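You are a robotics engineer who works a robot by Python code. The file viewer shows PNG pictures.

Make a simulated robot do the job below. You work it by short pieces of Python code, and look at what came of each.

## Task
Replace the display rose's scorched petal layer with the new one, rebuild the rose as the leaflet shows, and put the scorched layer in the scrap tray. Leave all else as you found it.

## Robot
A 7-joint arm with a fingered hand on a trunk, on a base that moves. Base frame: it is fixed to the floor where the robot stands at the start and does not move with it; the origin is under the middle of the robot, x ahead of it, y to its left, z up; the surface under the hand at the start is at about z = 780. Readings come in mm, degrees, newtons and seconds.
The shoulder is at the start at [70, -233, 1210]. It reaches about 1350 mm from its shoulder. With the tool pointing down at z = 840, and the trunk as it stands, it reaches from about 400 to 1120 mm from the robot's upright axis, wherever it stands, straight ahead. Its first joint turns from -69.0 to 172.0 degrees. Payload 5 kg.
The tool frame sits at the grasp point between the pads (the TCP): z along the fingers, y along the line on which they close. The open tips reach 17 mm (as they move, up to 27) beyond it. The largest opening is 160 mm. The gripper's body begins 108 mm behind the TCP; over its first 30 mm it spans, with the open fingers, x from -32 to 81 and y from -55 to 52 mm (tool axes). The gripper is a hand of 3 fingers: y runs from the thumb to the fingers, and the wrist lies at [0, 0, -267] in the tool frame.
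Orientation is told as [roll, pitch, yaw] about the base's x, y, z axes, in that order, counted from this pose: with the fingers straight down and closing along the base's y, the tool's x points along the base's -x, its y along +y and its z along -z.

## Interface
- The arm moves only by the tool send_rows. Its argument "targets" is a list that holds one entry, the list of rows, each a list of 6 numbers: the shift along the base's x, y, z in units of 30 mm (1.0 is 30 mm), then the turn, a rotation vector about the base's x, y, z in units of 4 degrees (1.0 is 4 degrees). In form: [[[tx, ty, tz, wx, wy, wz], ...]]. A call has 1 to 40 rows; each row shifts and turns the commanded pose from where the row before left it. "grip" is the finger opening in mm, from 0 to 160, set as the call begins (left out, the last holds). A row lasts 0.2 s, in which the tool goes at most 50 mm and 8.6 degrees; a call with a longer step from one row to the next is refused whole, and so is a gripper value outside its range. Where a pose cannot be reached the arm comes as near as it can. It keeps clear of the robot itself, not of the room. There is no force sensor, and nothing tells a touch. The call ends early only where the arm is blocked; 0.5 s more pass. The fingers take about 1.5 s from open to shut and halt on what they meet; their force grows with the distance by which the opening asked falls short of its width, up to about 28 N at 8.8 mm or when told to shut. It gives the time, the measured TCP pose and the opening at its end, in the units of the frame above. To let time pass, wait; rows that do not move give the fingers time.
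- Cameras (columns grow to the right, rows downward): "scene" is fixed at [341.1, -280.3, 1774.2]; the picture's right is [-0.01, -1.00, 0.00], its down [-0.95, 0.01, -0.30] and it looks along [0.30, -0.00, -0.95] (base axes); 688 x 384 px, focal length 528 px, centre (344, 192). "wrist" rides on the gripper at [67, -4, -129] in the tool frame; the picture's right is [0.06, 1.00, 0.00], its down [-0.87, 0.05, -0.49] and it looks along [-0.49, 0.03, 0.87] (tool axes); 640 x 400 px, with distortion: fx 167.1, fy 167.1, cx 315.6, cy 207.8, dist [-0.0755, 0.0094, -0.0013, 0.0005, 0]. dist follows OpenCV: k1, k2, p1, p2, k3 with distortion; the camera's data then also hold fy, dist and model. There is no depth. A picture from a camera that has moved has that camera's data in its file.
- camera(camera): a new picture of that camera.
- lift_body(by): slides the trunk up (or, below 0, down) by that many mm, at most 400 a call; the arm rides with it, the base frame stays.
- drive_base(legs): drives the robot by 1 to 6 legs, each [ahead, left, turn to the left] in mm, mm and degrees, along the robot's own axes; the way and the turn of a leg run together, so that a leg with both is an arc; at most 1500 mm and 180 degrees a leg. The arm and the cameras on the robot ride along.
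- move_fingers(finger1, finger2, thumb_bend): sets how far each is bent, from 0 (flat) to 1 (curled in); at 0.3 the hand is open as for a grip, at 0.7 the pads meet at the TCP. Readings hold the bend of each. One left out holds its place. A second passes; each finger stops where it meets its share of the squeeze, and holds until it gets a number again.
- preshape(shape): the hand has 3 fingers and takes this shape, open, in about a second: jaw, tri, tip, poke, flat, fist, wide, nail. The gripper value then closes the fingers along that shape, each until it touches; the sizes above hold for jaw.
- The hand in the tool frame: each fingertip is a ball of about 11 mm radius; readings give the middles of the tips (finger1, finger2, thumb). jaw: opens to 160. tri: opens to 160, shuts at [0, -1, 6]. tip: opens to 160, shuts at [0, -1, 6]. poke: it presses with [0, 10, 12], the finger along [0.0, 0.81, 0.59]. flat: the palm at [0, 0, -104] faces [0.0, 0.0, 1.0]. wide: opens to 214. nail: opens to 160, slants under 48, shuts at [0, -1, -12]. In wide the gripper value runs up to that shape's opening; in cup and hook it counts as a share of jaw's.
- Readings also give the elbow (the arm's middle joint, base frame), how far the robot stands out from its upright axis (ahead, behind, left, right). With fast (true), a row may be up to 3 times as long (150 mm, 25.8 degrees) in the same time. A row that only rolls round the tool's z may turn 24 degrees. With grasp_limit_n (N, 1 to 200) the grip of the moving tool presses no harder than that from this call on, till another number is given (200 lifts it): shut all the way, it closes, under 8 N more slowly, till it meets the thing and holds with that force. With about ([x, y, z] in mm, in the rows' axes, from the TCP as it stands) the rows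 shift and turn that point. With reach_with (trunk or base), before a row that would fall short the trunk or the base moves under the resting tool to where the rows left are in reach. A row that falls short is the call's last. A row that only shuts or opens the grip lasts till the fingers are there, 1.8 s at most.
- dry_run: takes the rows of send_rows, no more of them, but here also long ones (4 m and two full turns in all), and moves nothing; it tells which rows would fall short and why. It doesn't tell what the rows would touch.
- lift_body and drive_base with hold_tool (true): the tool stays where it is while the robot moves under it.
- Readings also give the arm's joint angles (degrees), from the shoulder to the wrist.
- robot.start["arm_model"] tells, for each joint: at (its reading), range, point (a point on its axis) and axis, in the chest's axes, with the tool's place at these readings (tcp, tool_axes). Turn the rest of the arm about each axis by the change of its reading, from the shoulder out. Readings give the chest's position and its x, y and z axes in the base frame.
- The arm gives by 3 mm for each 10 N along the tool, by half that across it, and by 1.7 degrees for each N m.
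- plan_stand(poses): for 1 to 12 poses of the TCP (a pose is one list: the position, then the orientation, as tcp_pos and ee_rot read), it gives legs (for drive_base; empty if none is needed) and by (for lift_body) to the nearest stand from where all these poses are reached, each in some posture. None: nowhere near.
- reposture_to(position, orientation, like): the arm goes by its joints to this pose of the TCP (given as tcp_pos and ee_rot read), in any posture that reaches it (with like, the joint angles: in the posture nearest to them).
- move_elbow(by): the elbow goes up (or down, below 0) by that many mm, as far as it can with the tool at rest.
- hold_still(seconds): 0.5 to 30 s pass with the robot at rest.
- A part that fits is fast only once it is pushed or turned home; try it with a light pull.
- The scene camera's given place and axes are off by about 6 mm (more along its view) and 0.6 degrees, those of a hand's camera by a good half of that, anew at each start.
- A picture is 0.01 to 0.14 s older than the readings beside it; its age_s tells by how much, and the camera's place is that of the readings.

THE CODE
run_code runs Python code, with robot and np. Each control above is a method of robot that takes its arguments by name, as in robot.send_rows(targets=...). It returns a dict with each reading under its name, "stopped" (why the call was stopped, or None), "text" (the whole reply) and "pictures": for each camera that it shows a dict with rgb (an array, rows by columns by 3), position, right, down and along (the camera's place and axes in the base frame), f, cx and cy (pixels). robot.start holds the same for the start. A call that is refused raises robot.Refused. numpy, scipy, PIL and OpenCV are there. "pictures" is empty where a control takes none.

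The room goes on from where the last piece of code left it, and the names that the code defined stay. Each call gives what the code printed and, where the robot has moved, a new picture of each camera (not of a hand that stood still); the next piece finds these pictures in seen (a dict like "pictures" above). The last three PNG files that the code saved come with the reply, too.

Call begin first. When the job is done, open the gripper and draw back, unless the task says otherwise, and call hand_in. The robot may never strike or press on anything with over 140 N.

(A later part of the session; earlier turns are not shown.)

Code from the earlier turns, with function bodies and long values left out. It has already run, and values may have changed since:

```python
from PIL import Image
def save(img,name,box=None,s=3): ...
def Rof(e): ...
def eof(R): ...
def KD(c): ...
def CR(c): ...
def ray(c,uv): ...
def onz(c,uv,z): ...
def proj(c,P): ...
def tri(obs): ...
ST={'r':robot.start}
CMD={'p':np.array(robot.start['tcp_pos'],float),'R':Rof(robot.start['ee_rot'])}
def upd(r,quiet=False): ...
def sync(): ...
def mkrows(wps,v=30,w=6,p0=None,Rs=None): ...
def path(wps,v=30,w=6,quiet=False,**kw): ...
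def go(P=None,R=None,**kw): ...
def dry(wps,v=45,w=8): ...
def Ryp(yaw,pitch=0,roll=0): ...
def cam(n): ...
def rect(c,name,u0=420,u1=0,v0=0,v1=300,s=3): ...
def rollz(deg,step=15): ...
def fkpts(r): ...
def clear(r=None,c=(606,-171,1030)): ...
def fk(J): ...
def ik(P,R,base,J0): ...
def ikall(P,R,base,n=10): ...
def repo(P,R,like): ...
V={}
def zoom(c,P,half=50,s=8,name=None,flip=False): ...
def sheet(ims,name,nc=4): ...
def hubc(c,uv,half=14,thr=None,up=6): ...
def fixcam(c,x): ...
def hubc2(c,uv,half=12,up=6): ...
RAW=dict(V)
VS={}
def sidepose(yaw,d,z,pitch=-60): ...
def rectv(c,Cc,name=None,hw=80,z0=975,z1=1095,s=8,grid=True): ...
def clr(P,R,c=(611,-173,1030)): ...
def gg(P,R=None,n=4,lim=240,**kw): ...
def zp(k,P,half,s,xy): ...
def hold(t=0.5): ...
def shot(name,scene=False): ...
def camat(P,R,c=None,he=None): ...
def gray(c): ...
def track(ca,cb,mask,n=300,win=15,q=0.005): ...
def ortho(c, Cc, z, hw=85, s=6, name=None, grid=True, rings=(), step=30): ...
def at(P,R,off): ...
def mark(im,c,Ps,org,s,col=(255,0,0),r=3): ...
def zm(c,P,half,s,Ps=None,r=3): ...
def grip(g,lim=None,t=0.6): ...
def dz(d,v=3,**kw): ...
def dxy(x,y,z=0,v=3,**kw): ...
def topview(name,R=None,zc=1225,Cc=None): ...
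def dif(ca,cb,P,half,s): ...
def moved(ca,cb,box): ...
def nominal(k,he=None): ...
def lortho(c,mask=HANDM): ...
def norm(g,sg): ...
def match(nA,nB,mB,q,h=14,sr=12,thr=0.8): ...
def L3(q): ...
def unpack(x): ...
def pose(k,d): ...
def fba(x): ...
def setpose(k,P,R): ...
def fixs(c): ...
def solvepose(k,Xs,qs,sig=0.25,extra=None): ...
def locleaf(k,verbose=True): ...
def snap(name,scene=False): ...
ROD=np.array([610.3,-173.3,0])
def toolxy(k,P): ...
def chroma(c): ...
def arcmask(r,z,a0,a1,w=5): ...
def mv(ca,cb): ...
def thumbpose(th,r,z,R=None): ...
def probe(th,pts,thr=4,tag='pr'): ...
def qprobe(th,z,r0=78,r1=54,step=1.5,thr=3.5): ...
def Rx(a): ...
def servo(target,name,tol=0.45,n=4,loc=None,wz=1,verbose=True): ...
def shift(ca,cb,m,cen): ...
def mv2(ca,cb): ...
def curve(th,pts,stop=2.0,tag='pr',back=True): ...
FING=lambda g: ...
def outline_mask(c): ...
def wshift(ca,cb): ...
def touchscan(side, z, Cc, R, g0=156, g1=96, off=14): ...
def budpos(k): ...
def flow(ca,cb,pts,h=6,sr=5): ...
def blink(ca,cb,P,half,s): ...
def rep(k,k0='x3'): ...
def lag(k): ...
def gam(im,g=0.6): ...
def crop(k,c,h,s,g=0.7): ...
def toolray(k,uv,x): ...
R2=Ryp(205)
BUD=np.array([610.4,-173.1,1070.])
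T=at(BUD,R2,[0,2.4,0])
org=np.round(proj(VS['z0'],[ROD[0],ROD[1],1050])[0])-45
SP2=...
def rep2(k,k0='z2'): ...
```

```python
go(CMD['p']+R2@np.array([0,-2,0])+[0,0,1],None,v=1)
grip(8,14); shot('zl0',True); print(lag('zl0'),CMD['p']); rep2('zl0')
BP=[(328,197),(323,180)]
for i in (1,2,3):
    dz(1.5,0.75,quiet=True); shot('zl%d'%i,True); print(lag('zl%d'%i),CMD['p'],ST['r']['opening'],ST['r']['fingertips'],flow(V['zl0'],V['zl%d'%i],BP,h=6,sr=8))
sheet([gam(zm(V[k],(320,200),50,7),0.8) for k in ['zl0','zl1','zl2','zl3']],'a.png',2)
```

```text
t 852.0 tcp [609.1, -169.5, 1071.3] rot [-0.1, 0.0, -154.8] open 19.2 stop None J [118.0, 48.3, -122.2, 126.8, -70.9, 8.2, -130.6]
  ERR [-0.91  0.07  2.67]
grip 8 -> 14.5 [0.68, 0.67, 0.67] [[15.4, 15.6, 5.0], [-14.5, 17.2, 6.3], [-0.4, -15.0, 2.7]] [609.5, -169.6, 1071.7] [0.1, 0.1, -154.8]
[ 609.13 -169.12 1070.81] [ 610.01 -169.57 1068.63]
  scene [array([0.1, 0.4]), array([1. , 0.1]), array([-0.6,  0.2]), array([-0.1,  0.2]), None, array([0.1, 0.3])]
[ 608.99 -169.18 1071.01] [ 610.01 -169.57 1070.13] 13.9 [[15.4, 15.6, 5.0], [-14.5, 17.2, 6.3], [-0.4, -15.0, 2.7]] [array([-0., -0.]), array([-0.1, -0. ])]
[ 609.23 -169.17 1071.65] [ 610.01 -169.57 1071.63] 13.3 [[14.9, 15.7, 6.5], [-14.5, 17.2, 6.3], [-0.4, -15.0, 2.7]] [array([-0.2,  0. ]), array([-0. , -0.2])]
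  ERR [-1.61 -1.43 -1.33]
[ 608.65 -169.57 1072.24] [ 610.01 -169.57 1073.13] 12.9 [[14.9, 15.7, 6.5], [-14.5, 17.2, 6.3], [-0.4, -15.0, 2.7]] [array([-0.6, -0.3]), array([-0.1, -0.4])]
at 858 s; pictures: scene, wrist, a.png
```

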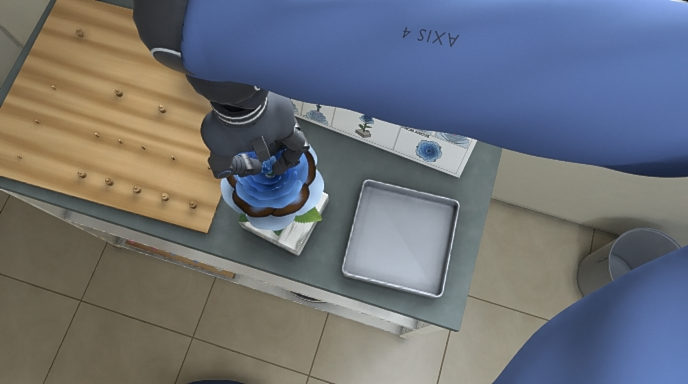

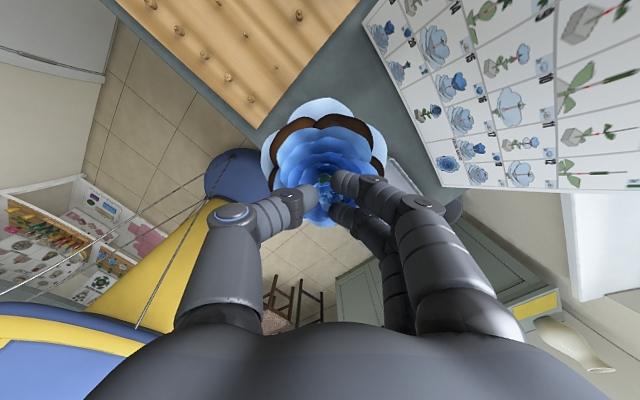

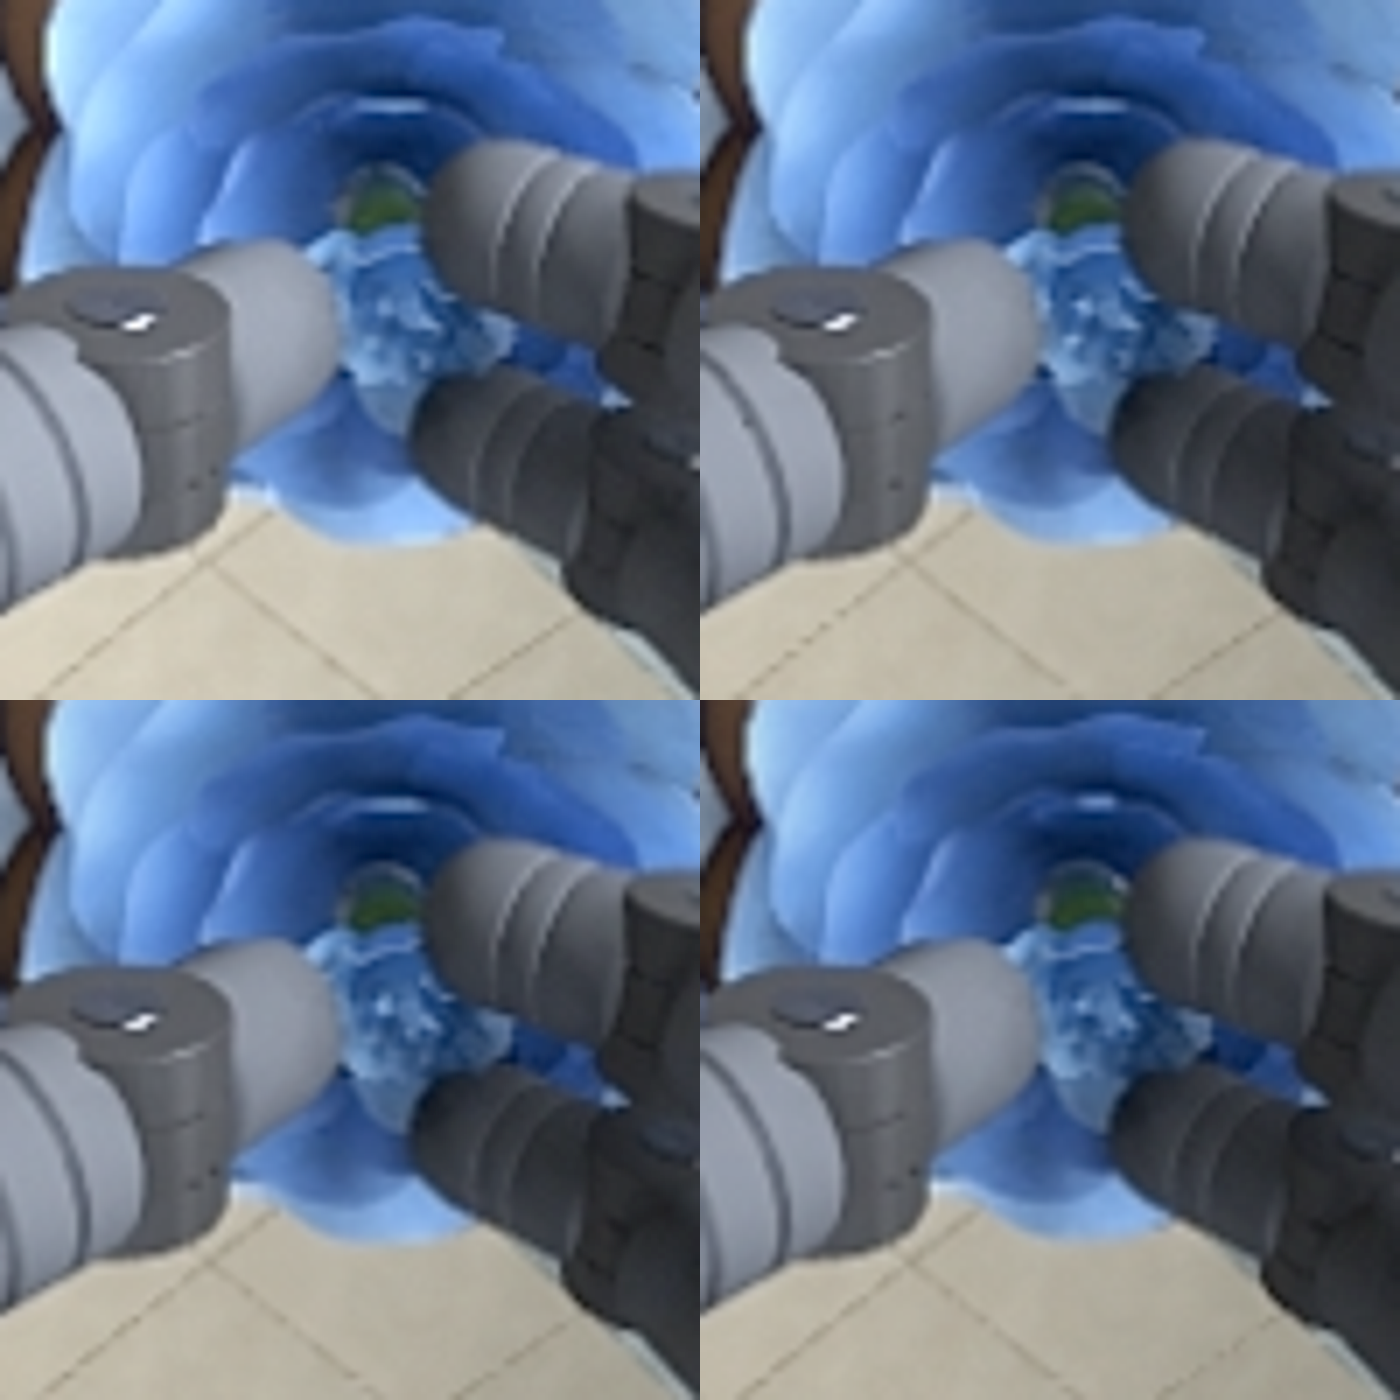

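```python
for i in (4,5,6,7):
    dz(1.5,0.75,quiet=True); shot('zl%d'%i,True); print(lag('zl%d'%i),CMD['p'],ST['r']['opening'],ST['r']['fingertips'],flow(V['zl0'],V['zl%d'%i],BP,h=6,sr=8))
sheet([gam(zm(V[k],(320,200),50,7),0.8) for k in ['zl4','zl5','zl6','zl7']],'a.png',2)
sheet([zm(VS[k],[ROD[0],ROD[1],1050],45,8) for k in ['zg12','zl7']],'b.png',2)
```

```text
[ 608.95 -169.05 1076.65] [ 610.01 -169.57 1074.63] 11.9 [[14.9, 14.3, 6.0], [-15.1, 15.6, 6.2], [0.0, -13.7, 3.2]] [array([-2.3, -6.6]), array([-3.4, -3.1])]
[ 608.37 -169.16 1077.13] [ 610.01 -169.57 1076.13] 9.9 [[14.9, 14.3, 6.0], [-15.1, 15.6, 6.2], [0.2, -13.0, 3.3]] [array([-1.9, -6.8]), array([-3.1, -3.4])]
[ 608.49 -169.4  1077.77] [ 610.01 -169.57 1077.63] 9.1 [[14.9, 14.3, 6.0], [-15.1, 15.6, 6.2], [0.2, -13.0, 3.3]] [array([-2.2, -7.1]), array([-3.3, -4. ])]
[ 608.87 -168.75 1079.8 ] [ 610.01 -169.57 1079.13] 5.8 [[15.1, 12.8, 5.4], [-15.1, 15.6, 6.2], [0.9, -14.3, 5.3]] [None, array([-3.3, -4.5])]
at 863 s; pictures: scene, wrist, a.png, b.png
```

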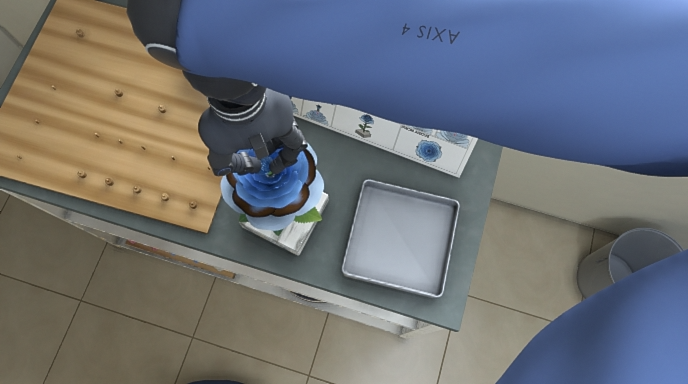

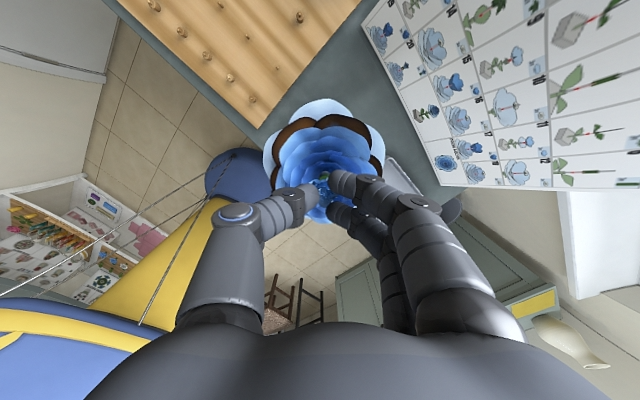

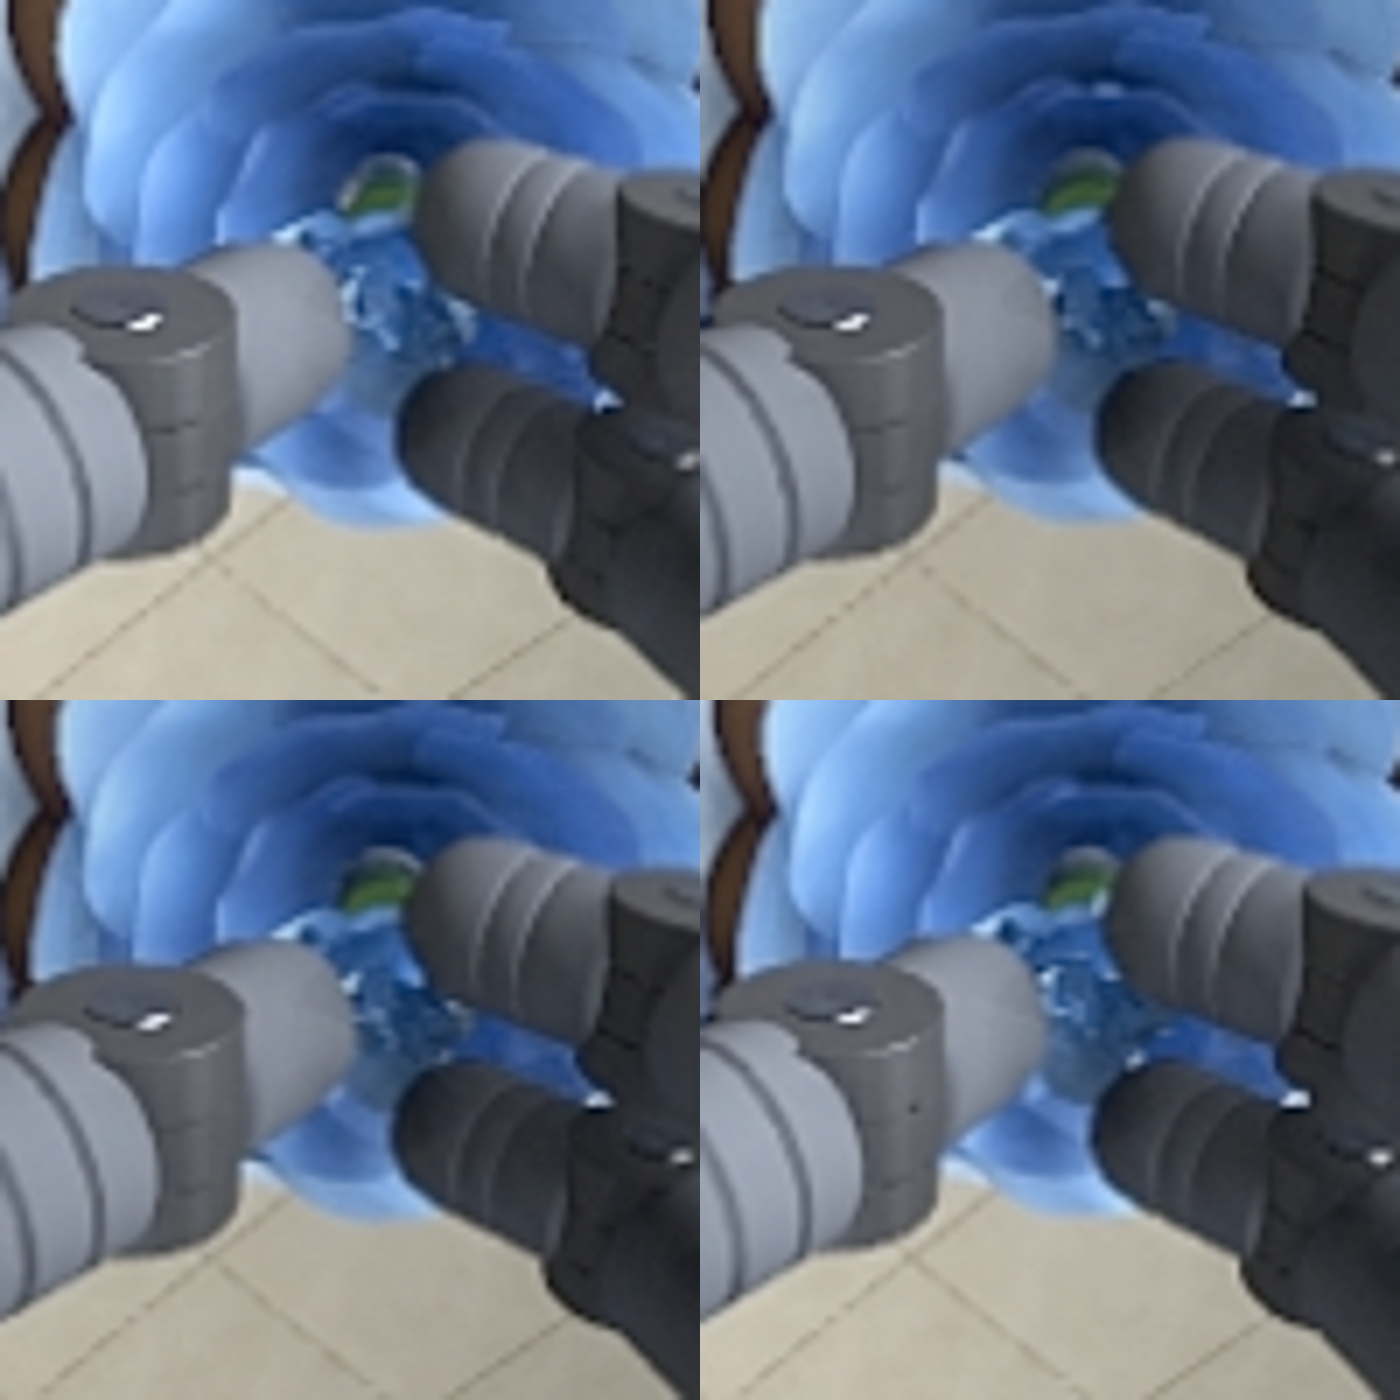

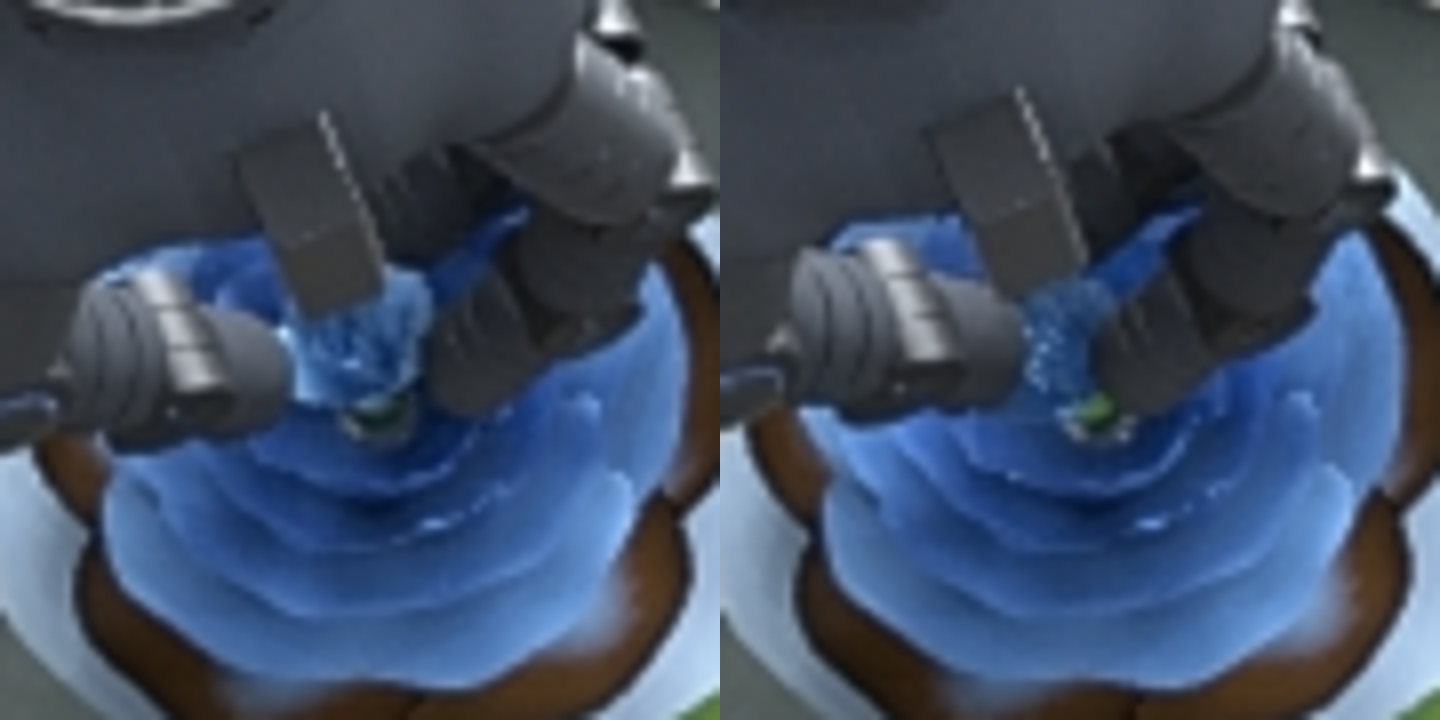

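```python
dz(6,3); grip(60,200); dz(15,5)
for k in ['k0','k1','k1024','kg108','kg98','kg93','kg88','kl1']:
    r=RAW[k]['r']; print(k,V[k]['tcp'].round(1),eof(V[k]['R']),r['opening'],r['fingertips'],toolxy(k,[ROD[0],ROD[1],1020]).round(1))
sheet([gam(Image.fromarray(V[k]['rgb']).crop((200,90,460,290)).resize((910,700),Image.BICUBIC),0.75) for k in ['k1024','kg98','kg88','kl1']],'a.png',2)
sheet([zm(VS[k],[ROD[0],ROD[1],1010],65,5) for k in ['k1024','kg98','kg88','kl1']],'b.png',2)
```

```text
t 864.3 tcp [608.1, -169.9, 1085.3] rot [-0.2, 0.0, -154.8] open 8.2 stop None J [119.0, 48.6, -121.3, 127.1, -71.8, 9.6, -130.5]
grip 60 -> 60.5 [0.55, 0.55, 0.55] [[15.7, 40.7, 6.4], [-15.5, 39.6, 5.1], [-0.5, -41.1, 5.5]] [608.2, -169.9, 1085.1] [-0.2, 0.0, -154.8]
t 866.8 tcp [608.4, -170.1, 1101.5] rot [-0.3, 0.1, -154.8] open 60.5 stop None J [120.2, 48.8, -120.5, 127.1, -72.8, 11.1, -130.6]
k0 [ 609.9 -172.3 1031.3] [   0.97    0.05 -166.16] 122.6 [[14.2, 72.3, 6.8], [-14.5, 72.4, 6.0], [0.3, -73.6, 5.4]] [ 0.2  0.9 11.3]
k1 [ 610.  -173.1 1031.6] [   1.1     0.07 -166.12] 113.1 [[15.2, 68.5, 6.2], [-15.7, 68.0, 6.3], [0.1, -70.0, 5.0]] [ 0.2  0.1 11.6]
k1024 [ 609.4 -172.2 1024.3] [   0.98    0.08 -166.14] 113.1 [[15.2, 68.5, 6.2], [-15.7, 68.0, 6.3], [0.1, -70.0, 5.0]] [0.6 1.2 4.3]
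kg108 [ 608.4 -173.2 1024.3] [   1.16    0.07 -166.14] 107.4 [[15.0, 65.2, 7.2], [-15.4, 64.1, 6.9], [-0.5, -64.9, 4.8]] [1.8 0.5 4.3]
kg98 [ 608.4 -173.2 1024.2] [   1.1     0.06 -166.14] 97.2 [[15.0, 58.3, 6.5], [-15.6, 59.2, 6.5], [-1.0, -60.9, 4.9]] [1.9 0.5 4.2]
kg93 [ 609.4 -173.3 1025.3] [   1.18    0.06 -166.14] 91.6 [[14.6, 56.5, 6.1], [-15.4, 56.2, 5.5], [-0.1, -59.2, 5.1]] [0.9 0.1 5.3]
kg88 [ 609.4 -172.2 1024.1] [   0.9     0.05 -166.16] 88.3 [[14.7, 55.9, 6.1], [-15.0, 52.4, 7.4], [-0.1, -57.2, 5.2]] [0.6 1.2 4.1]
kl1 [ 610.4 -172.1 1027. ] [   0.92    0.14 -166.17] 89.8 [[14.7, 55.9, 6.1], [-15.0, 52.4, 7.4], [-0.5, -57.6, 5.3]] [-0.4  1.1  7. ]
at 867 s; pictures: scene, wrist, a.png, b.png
```

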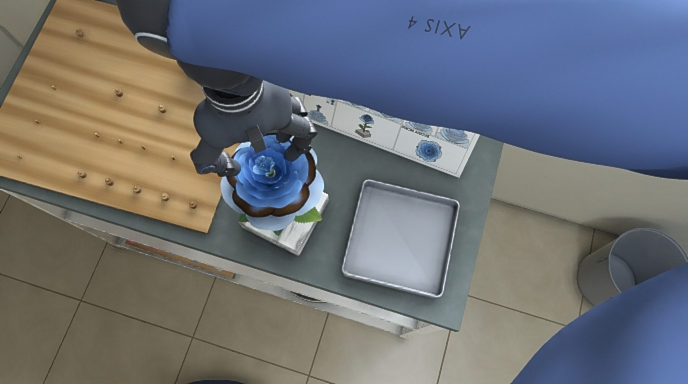

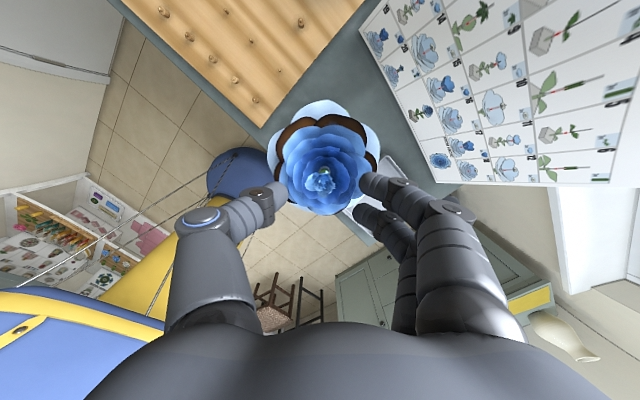

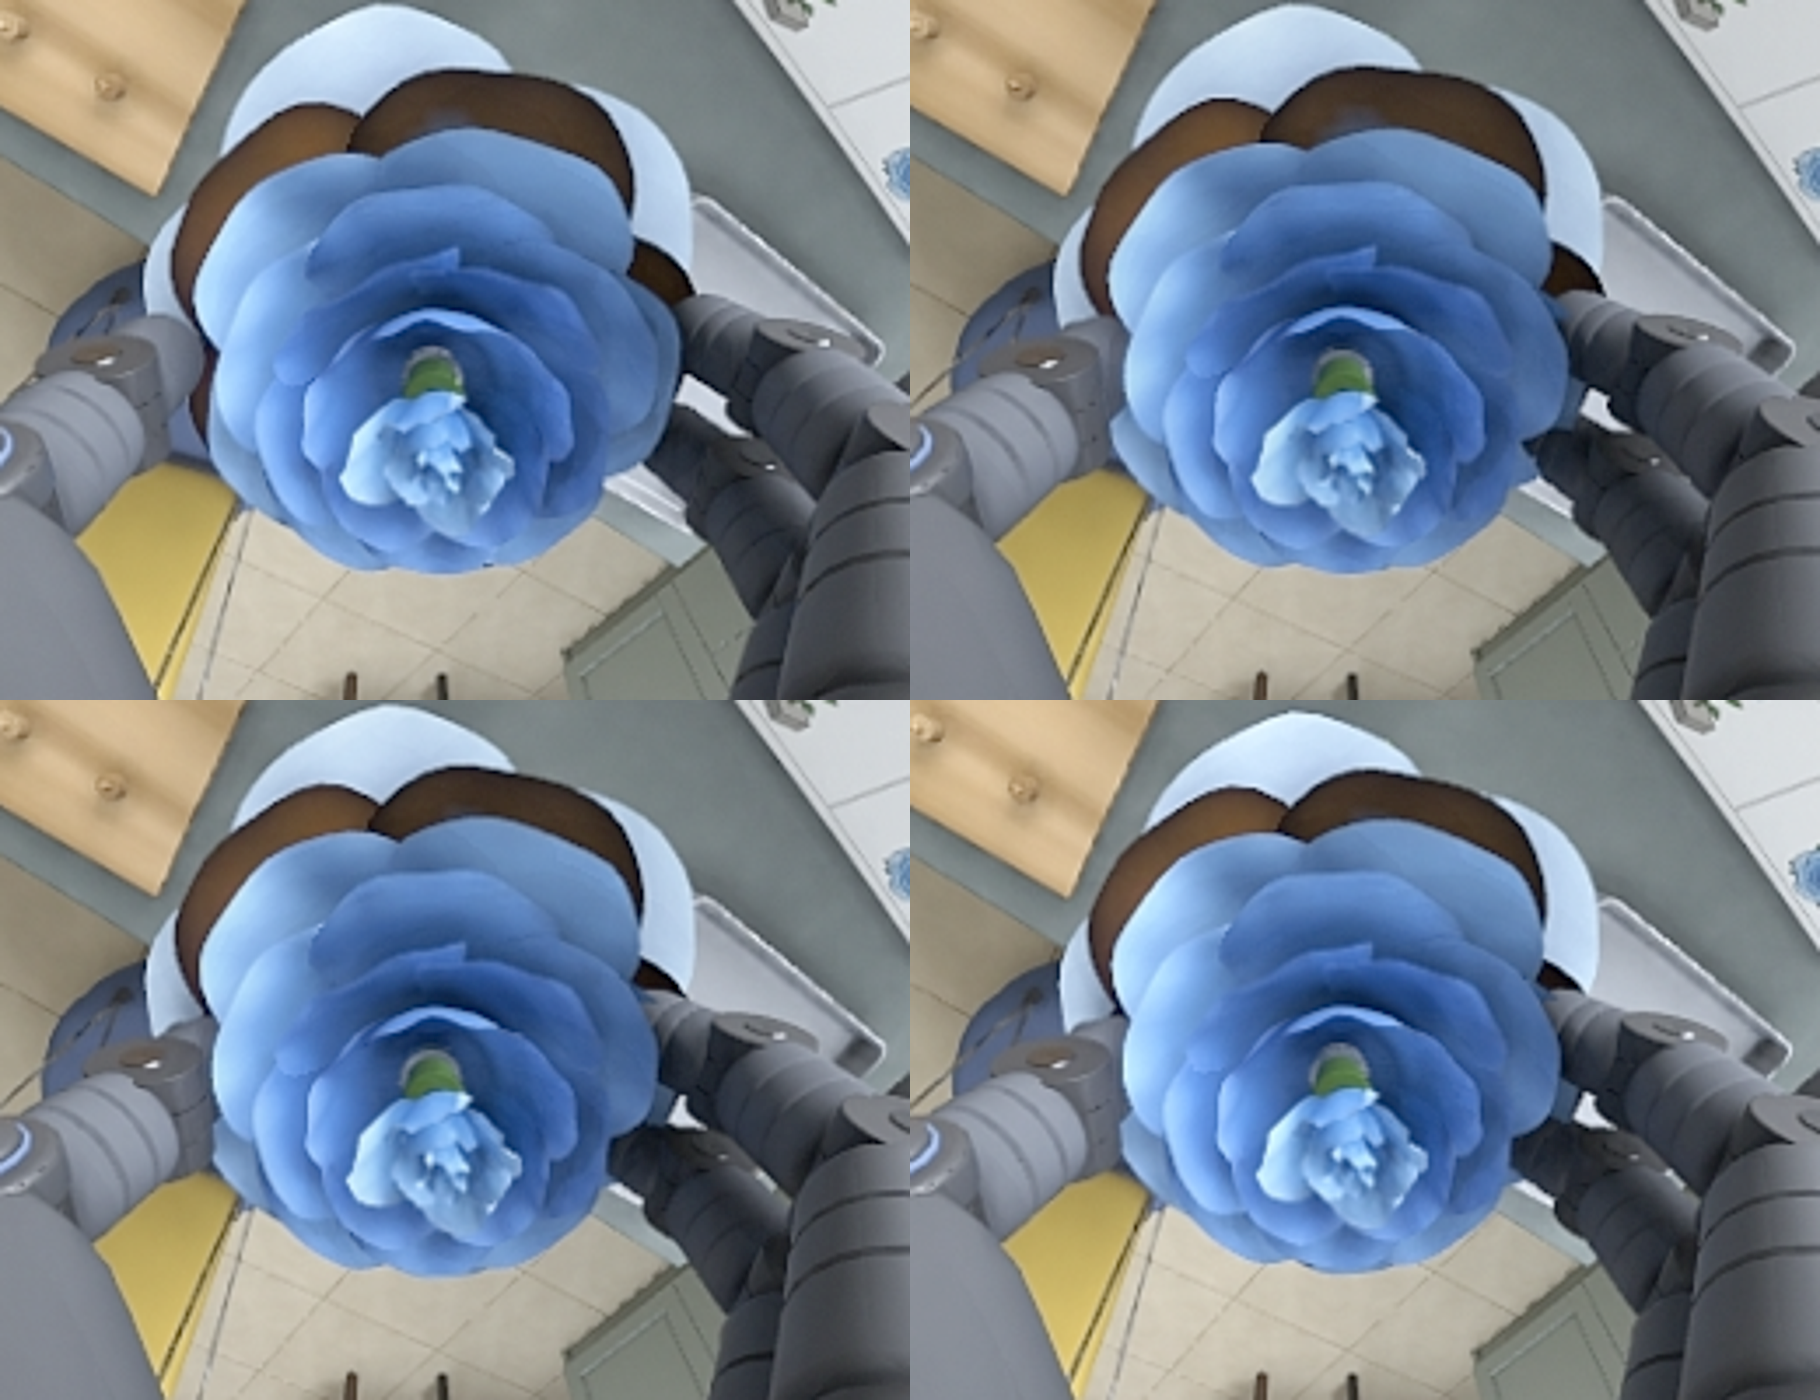

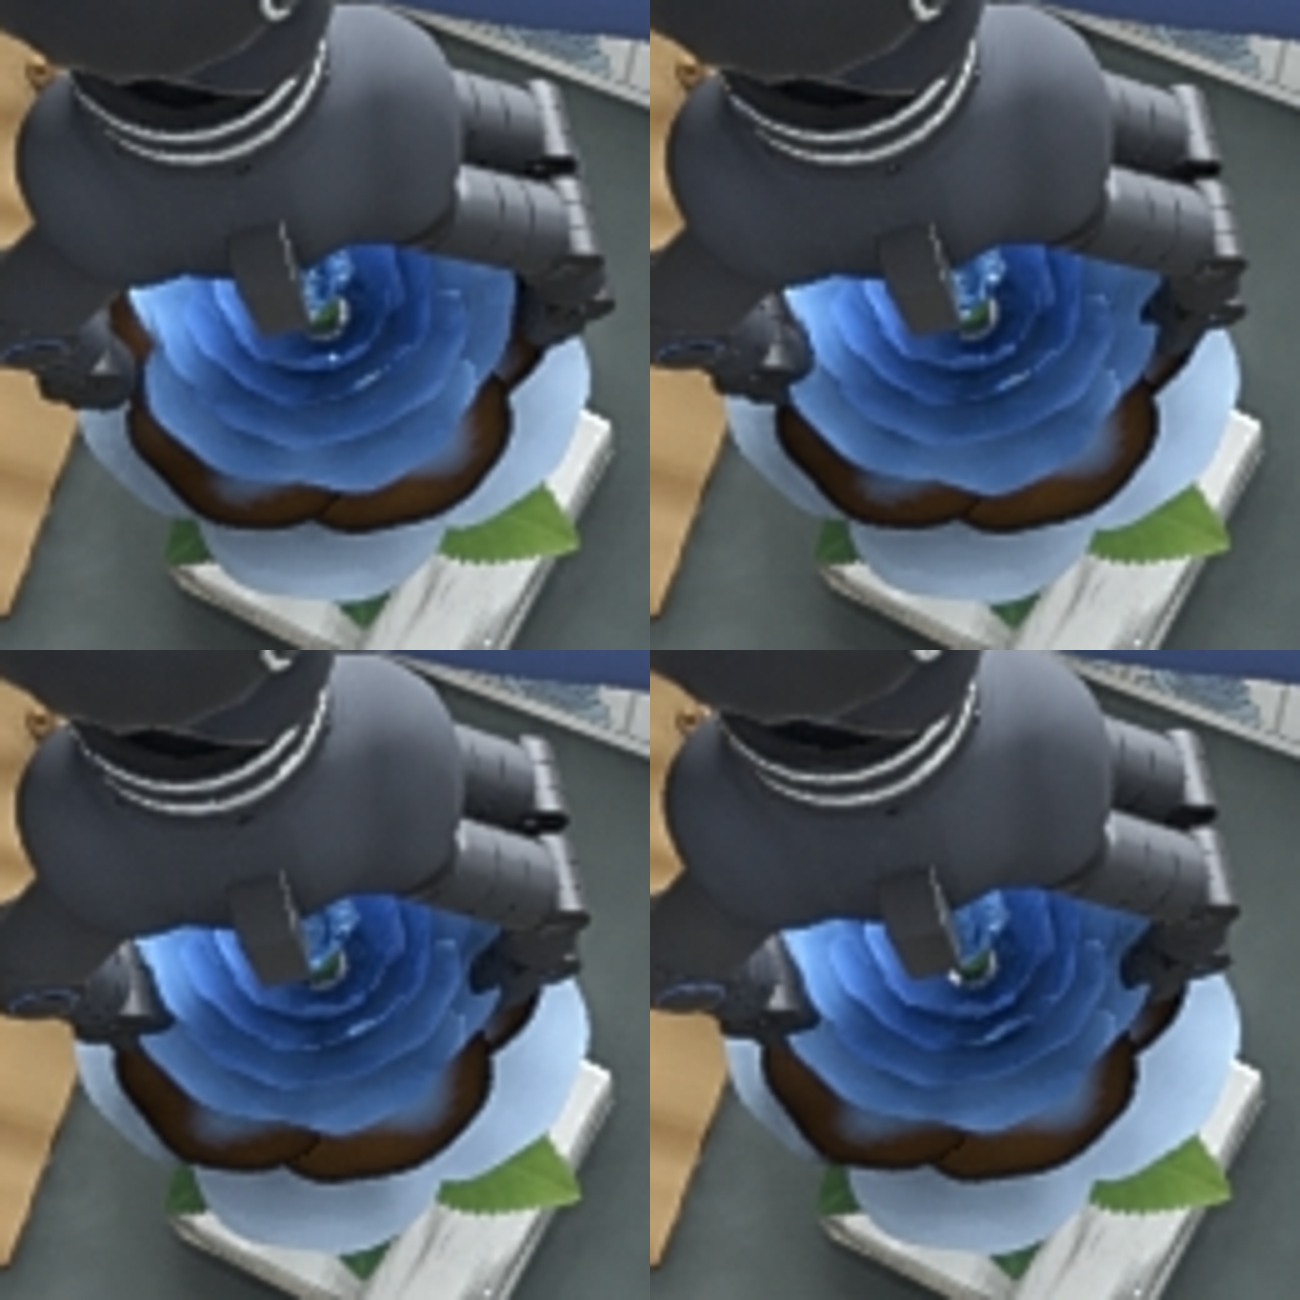

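```python
R3=Ryp(199)@Rx(2.5)
T=at([ROD[0],ROD[1],996],R3,[0,-1,5]); print(T)
for f in FING(117.5): q=T+R3@f; print(q.round(1),np.hypot(*(q[:2]-ROD[:2])).round(1))
grip(146,200)
go([T[0],T[1],1100],R3,v=10)
servo([T[0],T[1],1040],'A0')
dz(-25,5); dz(-12,3)
servo([T[0],T[1],1001.2],'A1')
def budz(k,s=12): return gam(zm(V[k],[ROD[0],ROD[1],1030],20,s,[[ROD[0],ROD[1],z] for z in (1023,1030,1035,1040)],r=2),0.7)
sheet([budz(k) for k in ['x3','y0','A1']],'b.png',3)
save(V['A1']['rgb'],'a.png',box=(130,60,500,340),s=4)
```

```text
[ 610.7  -174.45 1000.95]
[ 647.3 -234.7  991.6] 71.7
[ 618.9 -244.5  991.6] 71.7
[ 587.5 -107.1  999.4] 70.0
grip 146 -> 145.4 [0.34, 0.33, 0.34] [[14.8, 82.8, 7.5], [-14.7, 83.6, 7.2], [-0.7, -84.7, 4.7]] [608.6, -170.2, 1101.4] [-0.2, 0.0, -154.8]
t 869.6 tcp [609.3, -175.3, 1100.0] rot [-2.6, 0.2, -161.0] open 145.4 stop None J [119.7, 50.9, -120.0, 126.5, -72.1, 12.1, -126.4]
A0 tcp [ 610.39 -174.77 1039.79] err [0.31 0.32 0.21] it 3 rot [  -2.8     0.16 -160.99]
t 887.0 tcp [611.3, -176.4, 1014.4] rot [-2.7, 0.1, -160.9] open 145.4 stop None J [112.7, 50.1, -123.4, 125.0, -67.2, 4.4, -127.9]
t 888.1 tcp [610.8, -175.8, 1003.0] rot [-2.6, 0.0, -161.0] open 145.4 stop None J [111.5, 50.0, -123.6, 124.6, -66.6, 3.2, -128.1]
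  ERR [-2.81  1.08  0.34]
A1 tcp [ 611.02 -174.25 1001.02] err [-0.32 -0.2   0.18] it 2 rot [  -2.79    0.14 -160.99]
at 891 s; pictures: scene, wrist, b.png, a.png
```

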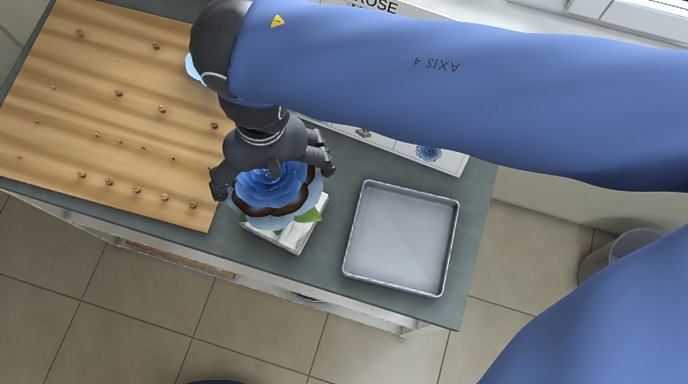

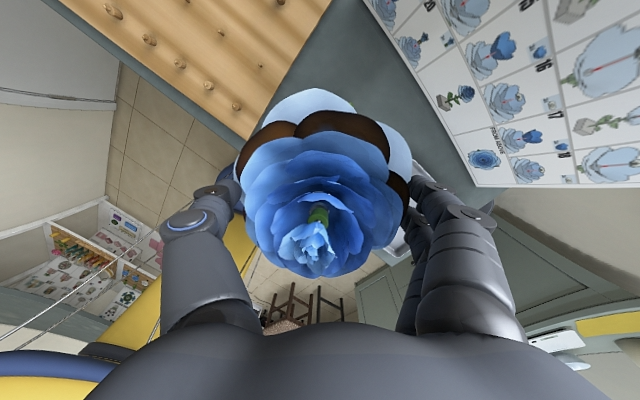

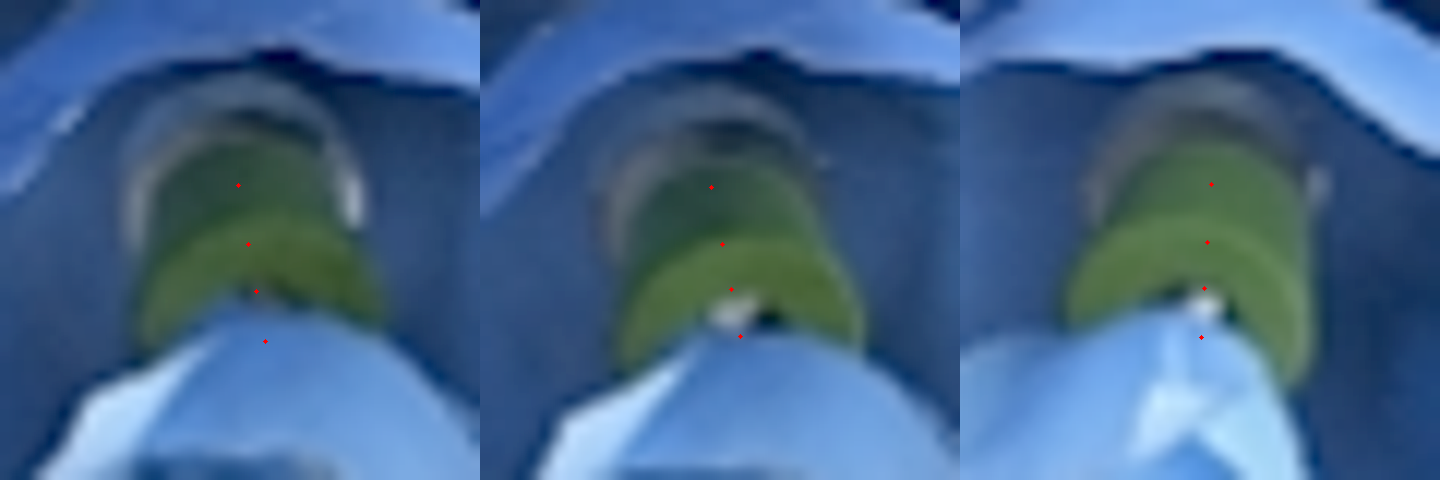

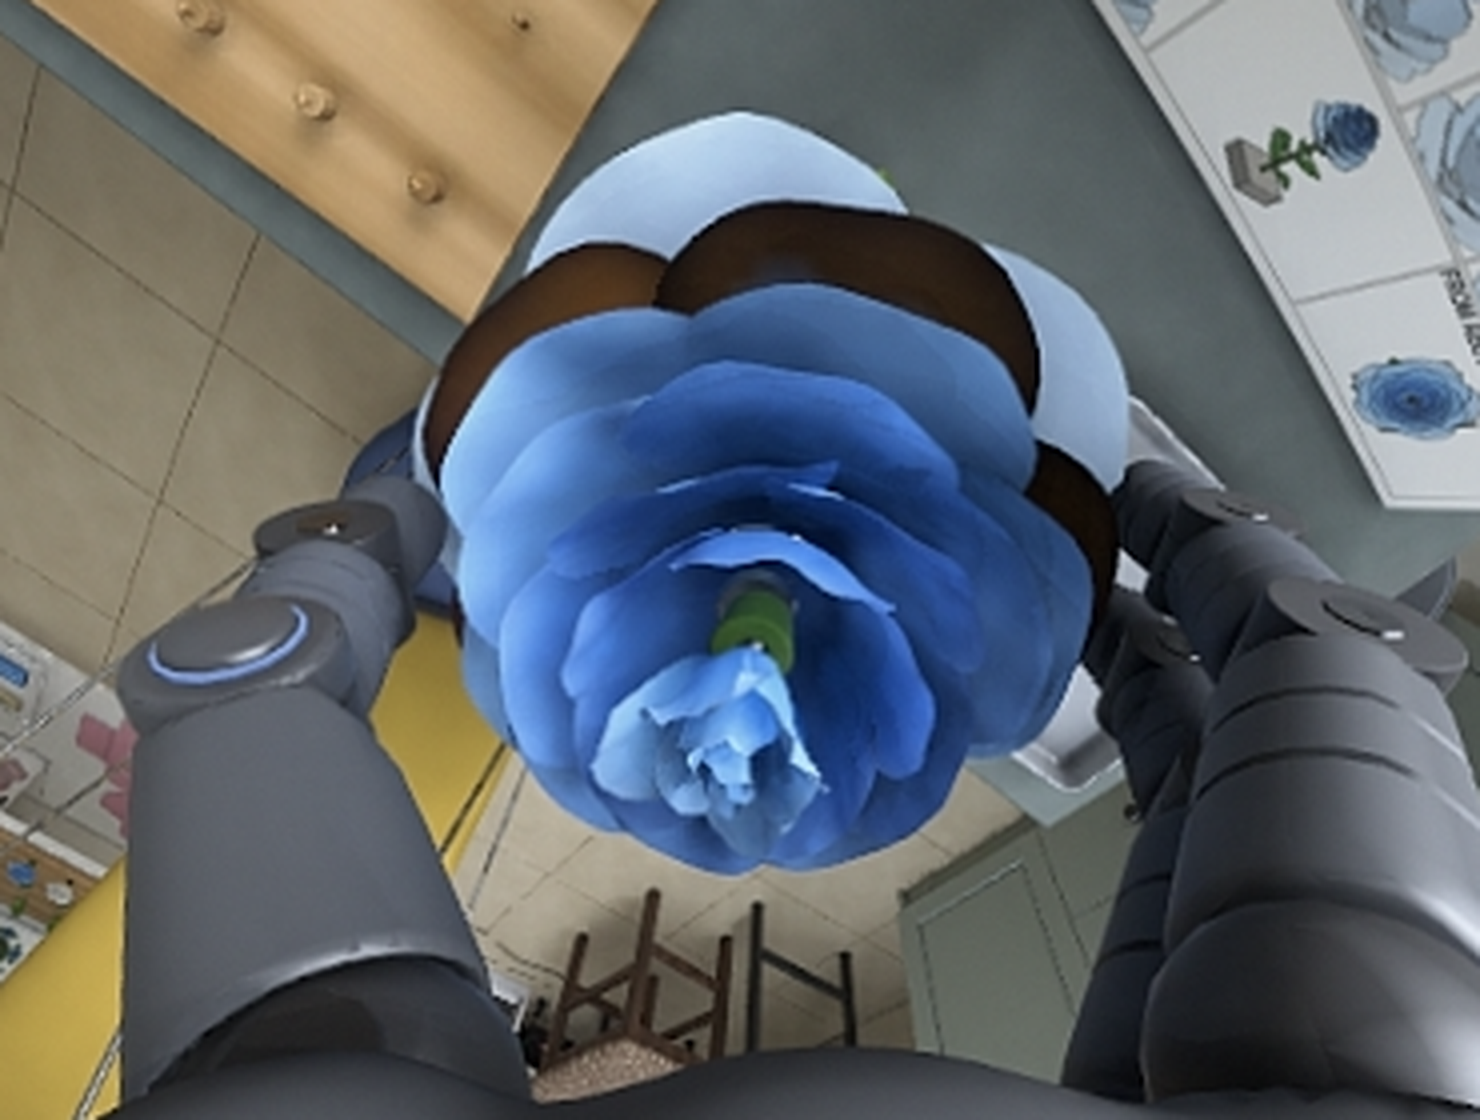

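```python
WP=[(295,132),(388,166),(302,138),(319,212),(314,250),(445,100)]
org=np.round(proj(VS['A1'],[ROD[0],ROD[1],1010])[0])-70
SP=[tuple((org+np.array(p)/5).round().astype(int)) for p in [(520,390),(365,535),(220,580),(460,570),(630,450)]]
for g in [134,128,123,119,115]:
    grip(g,3); shot('Ag%d'%g,True); rep('Ag%d'%g,'A1')
save(V['Ag115']['rgb'],'a.png',box=(130,60,500,340),s=4)
sheet([blink(VS['A1'],VS['Ag115'],[ROD[0],ROD[1],1010],70,5),blink(V['A1'],V['Ag115'],(325,190),116,3).resize((700,700))],'b.png',2)
```

```text
grip 134 -> 133.4 [0.36, 0.36, 0.37] [[14.8, 78.0, 5.6], [-15.6, 78.4, 6.6], [0.4, -78.8, 5.5]] [611.9, -176.6, 1000.6] [-2.6, 0.2, -160.9]
  wrist [array([-1.2,  0.5]), array([-0.5, -0.6]), array([-1.2,  0.4]), array([-0.2,  0.2]), array([0.6, 0.2]), array([-0.,  0.])]
  scene [array([ 0.1, -0.3]), array([ 0.3, -0. ]), array([-0. ,  0.1]), array([ 0.2, -0.1]), array([0., 0.])]
grip 128 -> 131.1 [0.37, 0.38, 0.38] [[15.1, 75.0, 6.5], [-15.0, 74.3, 7.3], [-0.1, -76.2, 5.0]] [611.9, -176.7, 1000.6] [-2.6, 0.2, -160.9]
  wrist [array([-1.6,  1.1]), array([-0.7, -0.6]), array([-1.6,  1.1]), array([-0.4,  0.9]), array([0.8, 0.3]), array([-0., -0.])]
  scene [array([ 0.1, -0.3]), array([0.5, 0.1]), array([-0. ,  0.1]), array([ 0.4, -0. ]), array([0., 0.])]
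grip 123 -> 130.1 [0.37, 0.38, 0.38] [[14.4, 76.2, 5.8], [-15.0, 74.3, 7.3], [-0.1, -76.2, 5.0]] [611.9, -176.6, 1000.6] [-2.6, 0.2, -160.9]
  wrist [array([-1.6,  1.2]), array([-0.6, -0.4]), array([-1.6,  1.1]), array([-0.4,  0.9]), array([0.9, 0.2]), array([-0.,  0.])]
  scene [array([ 0.2, -0.3]), array([0.6, 0.1]), array([-0.1,  0.1]), array([0.4, 0. ]), array([0., 0.])]
grip 119 -> 130.1 [0.37, 0.38, 0.38] [[14.4, 76.2, 5.8], [-15.0, 74.3, 7.3], [-0.1, -76.2, 5.0]] [611.9, -176.6, 1000.6] [-2.6, 0.2, -160.9]
  wrist [array([-1.6,  1.2]), array([-0.6, -0.4]), array([-1.6,  1.2]), array([-0.4,  0.9]), array([1. , 0.1]), array([-0.,  0.])]
  scene [array([ 0.2, -0.3]), array([0.6, 0.1]), array([-0.1,  0.1]), array([0.4, 0. ]), array([0., 0.])]
grip 115 -> 130.1 [0.37, 0.38, 0.38] [[14.4, 76.2, 5.8], [-15.0, 74.3, 7.3], [-0.1, -76.2, 5.0]] [611.9, -176.6, 1000.6] [-2.6, 0.2, -160.9]
  wrist [array([-1.6,  1.2]), array([-0.6, -0.4]), array([-1.6,  1.2]), array([-0.4,  0.9]), array([1.1, 0.1]), array([-0.,  0.])]
  scene [array([ 0.2, -0.3]), array([0.6, 0.1]), array([-0.1,  0.1]), array([0.4, 0. ]), array([0., 0.])]
at 901 s; pictures: scene, wrist, a.png, b.png
```

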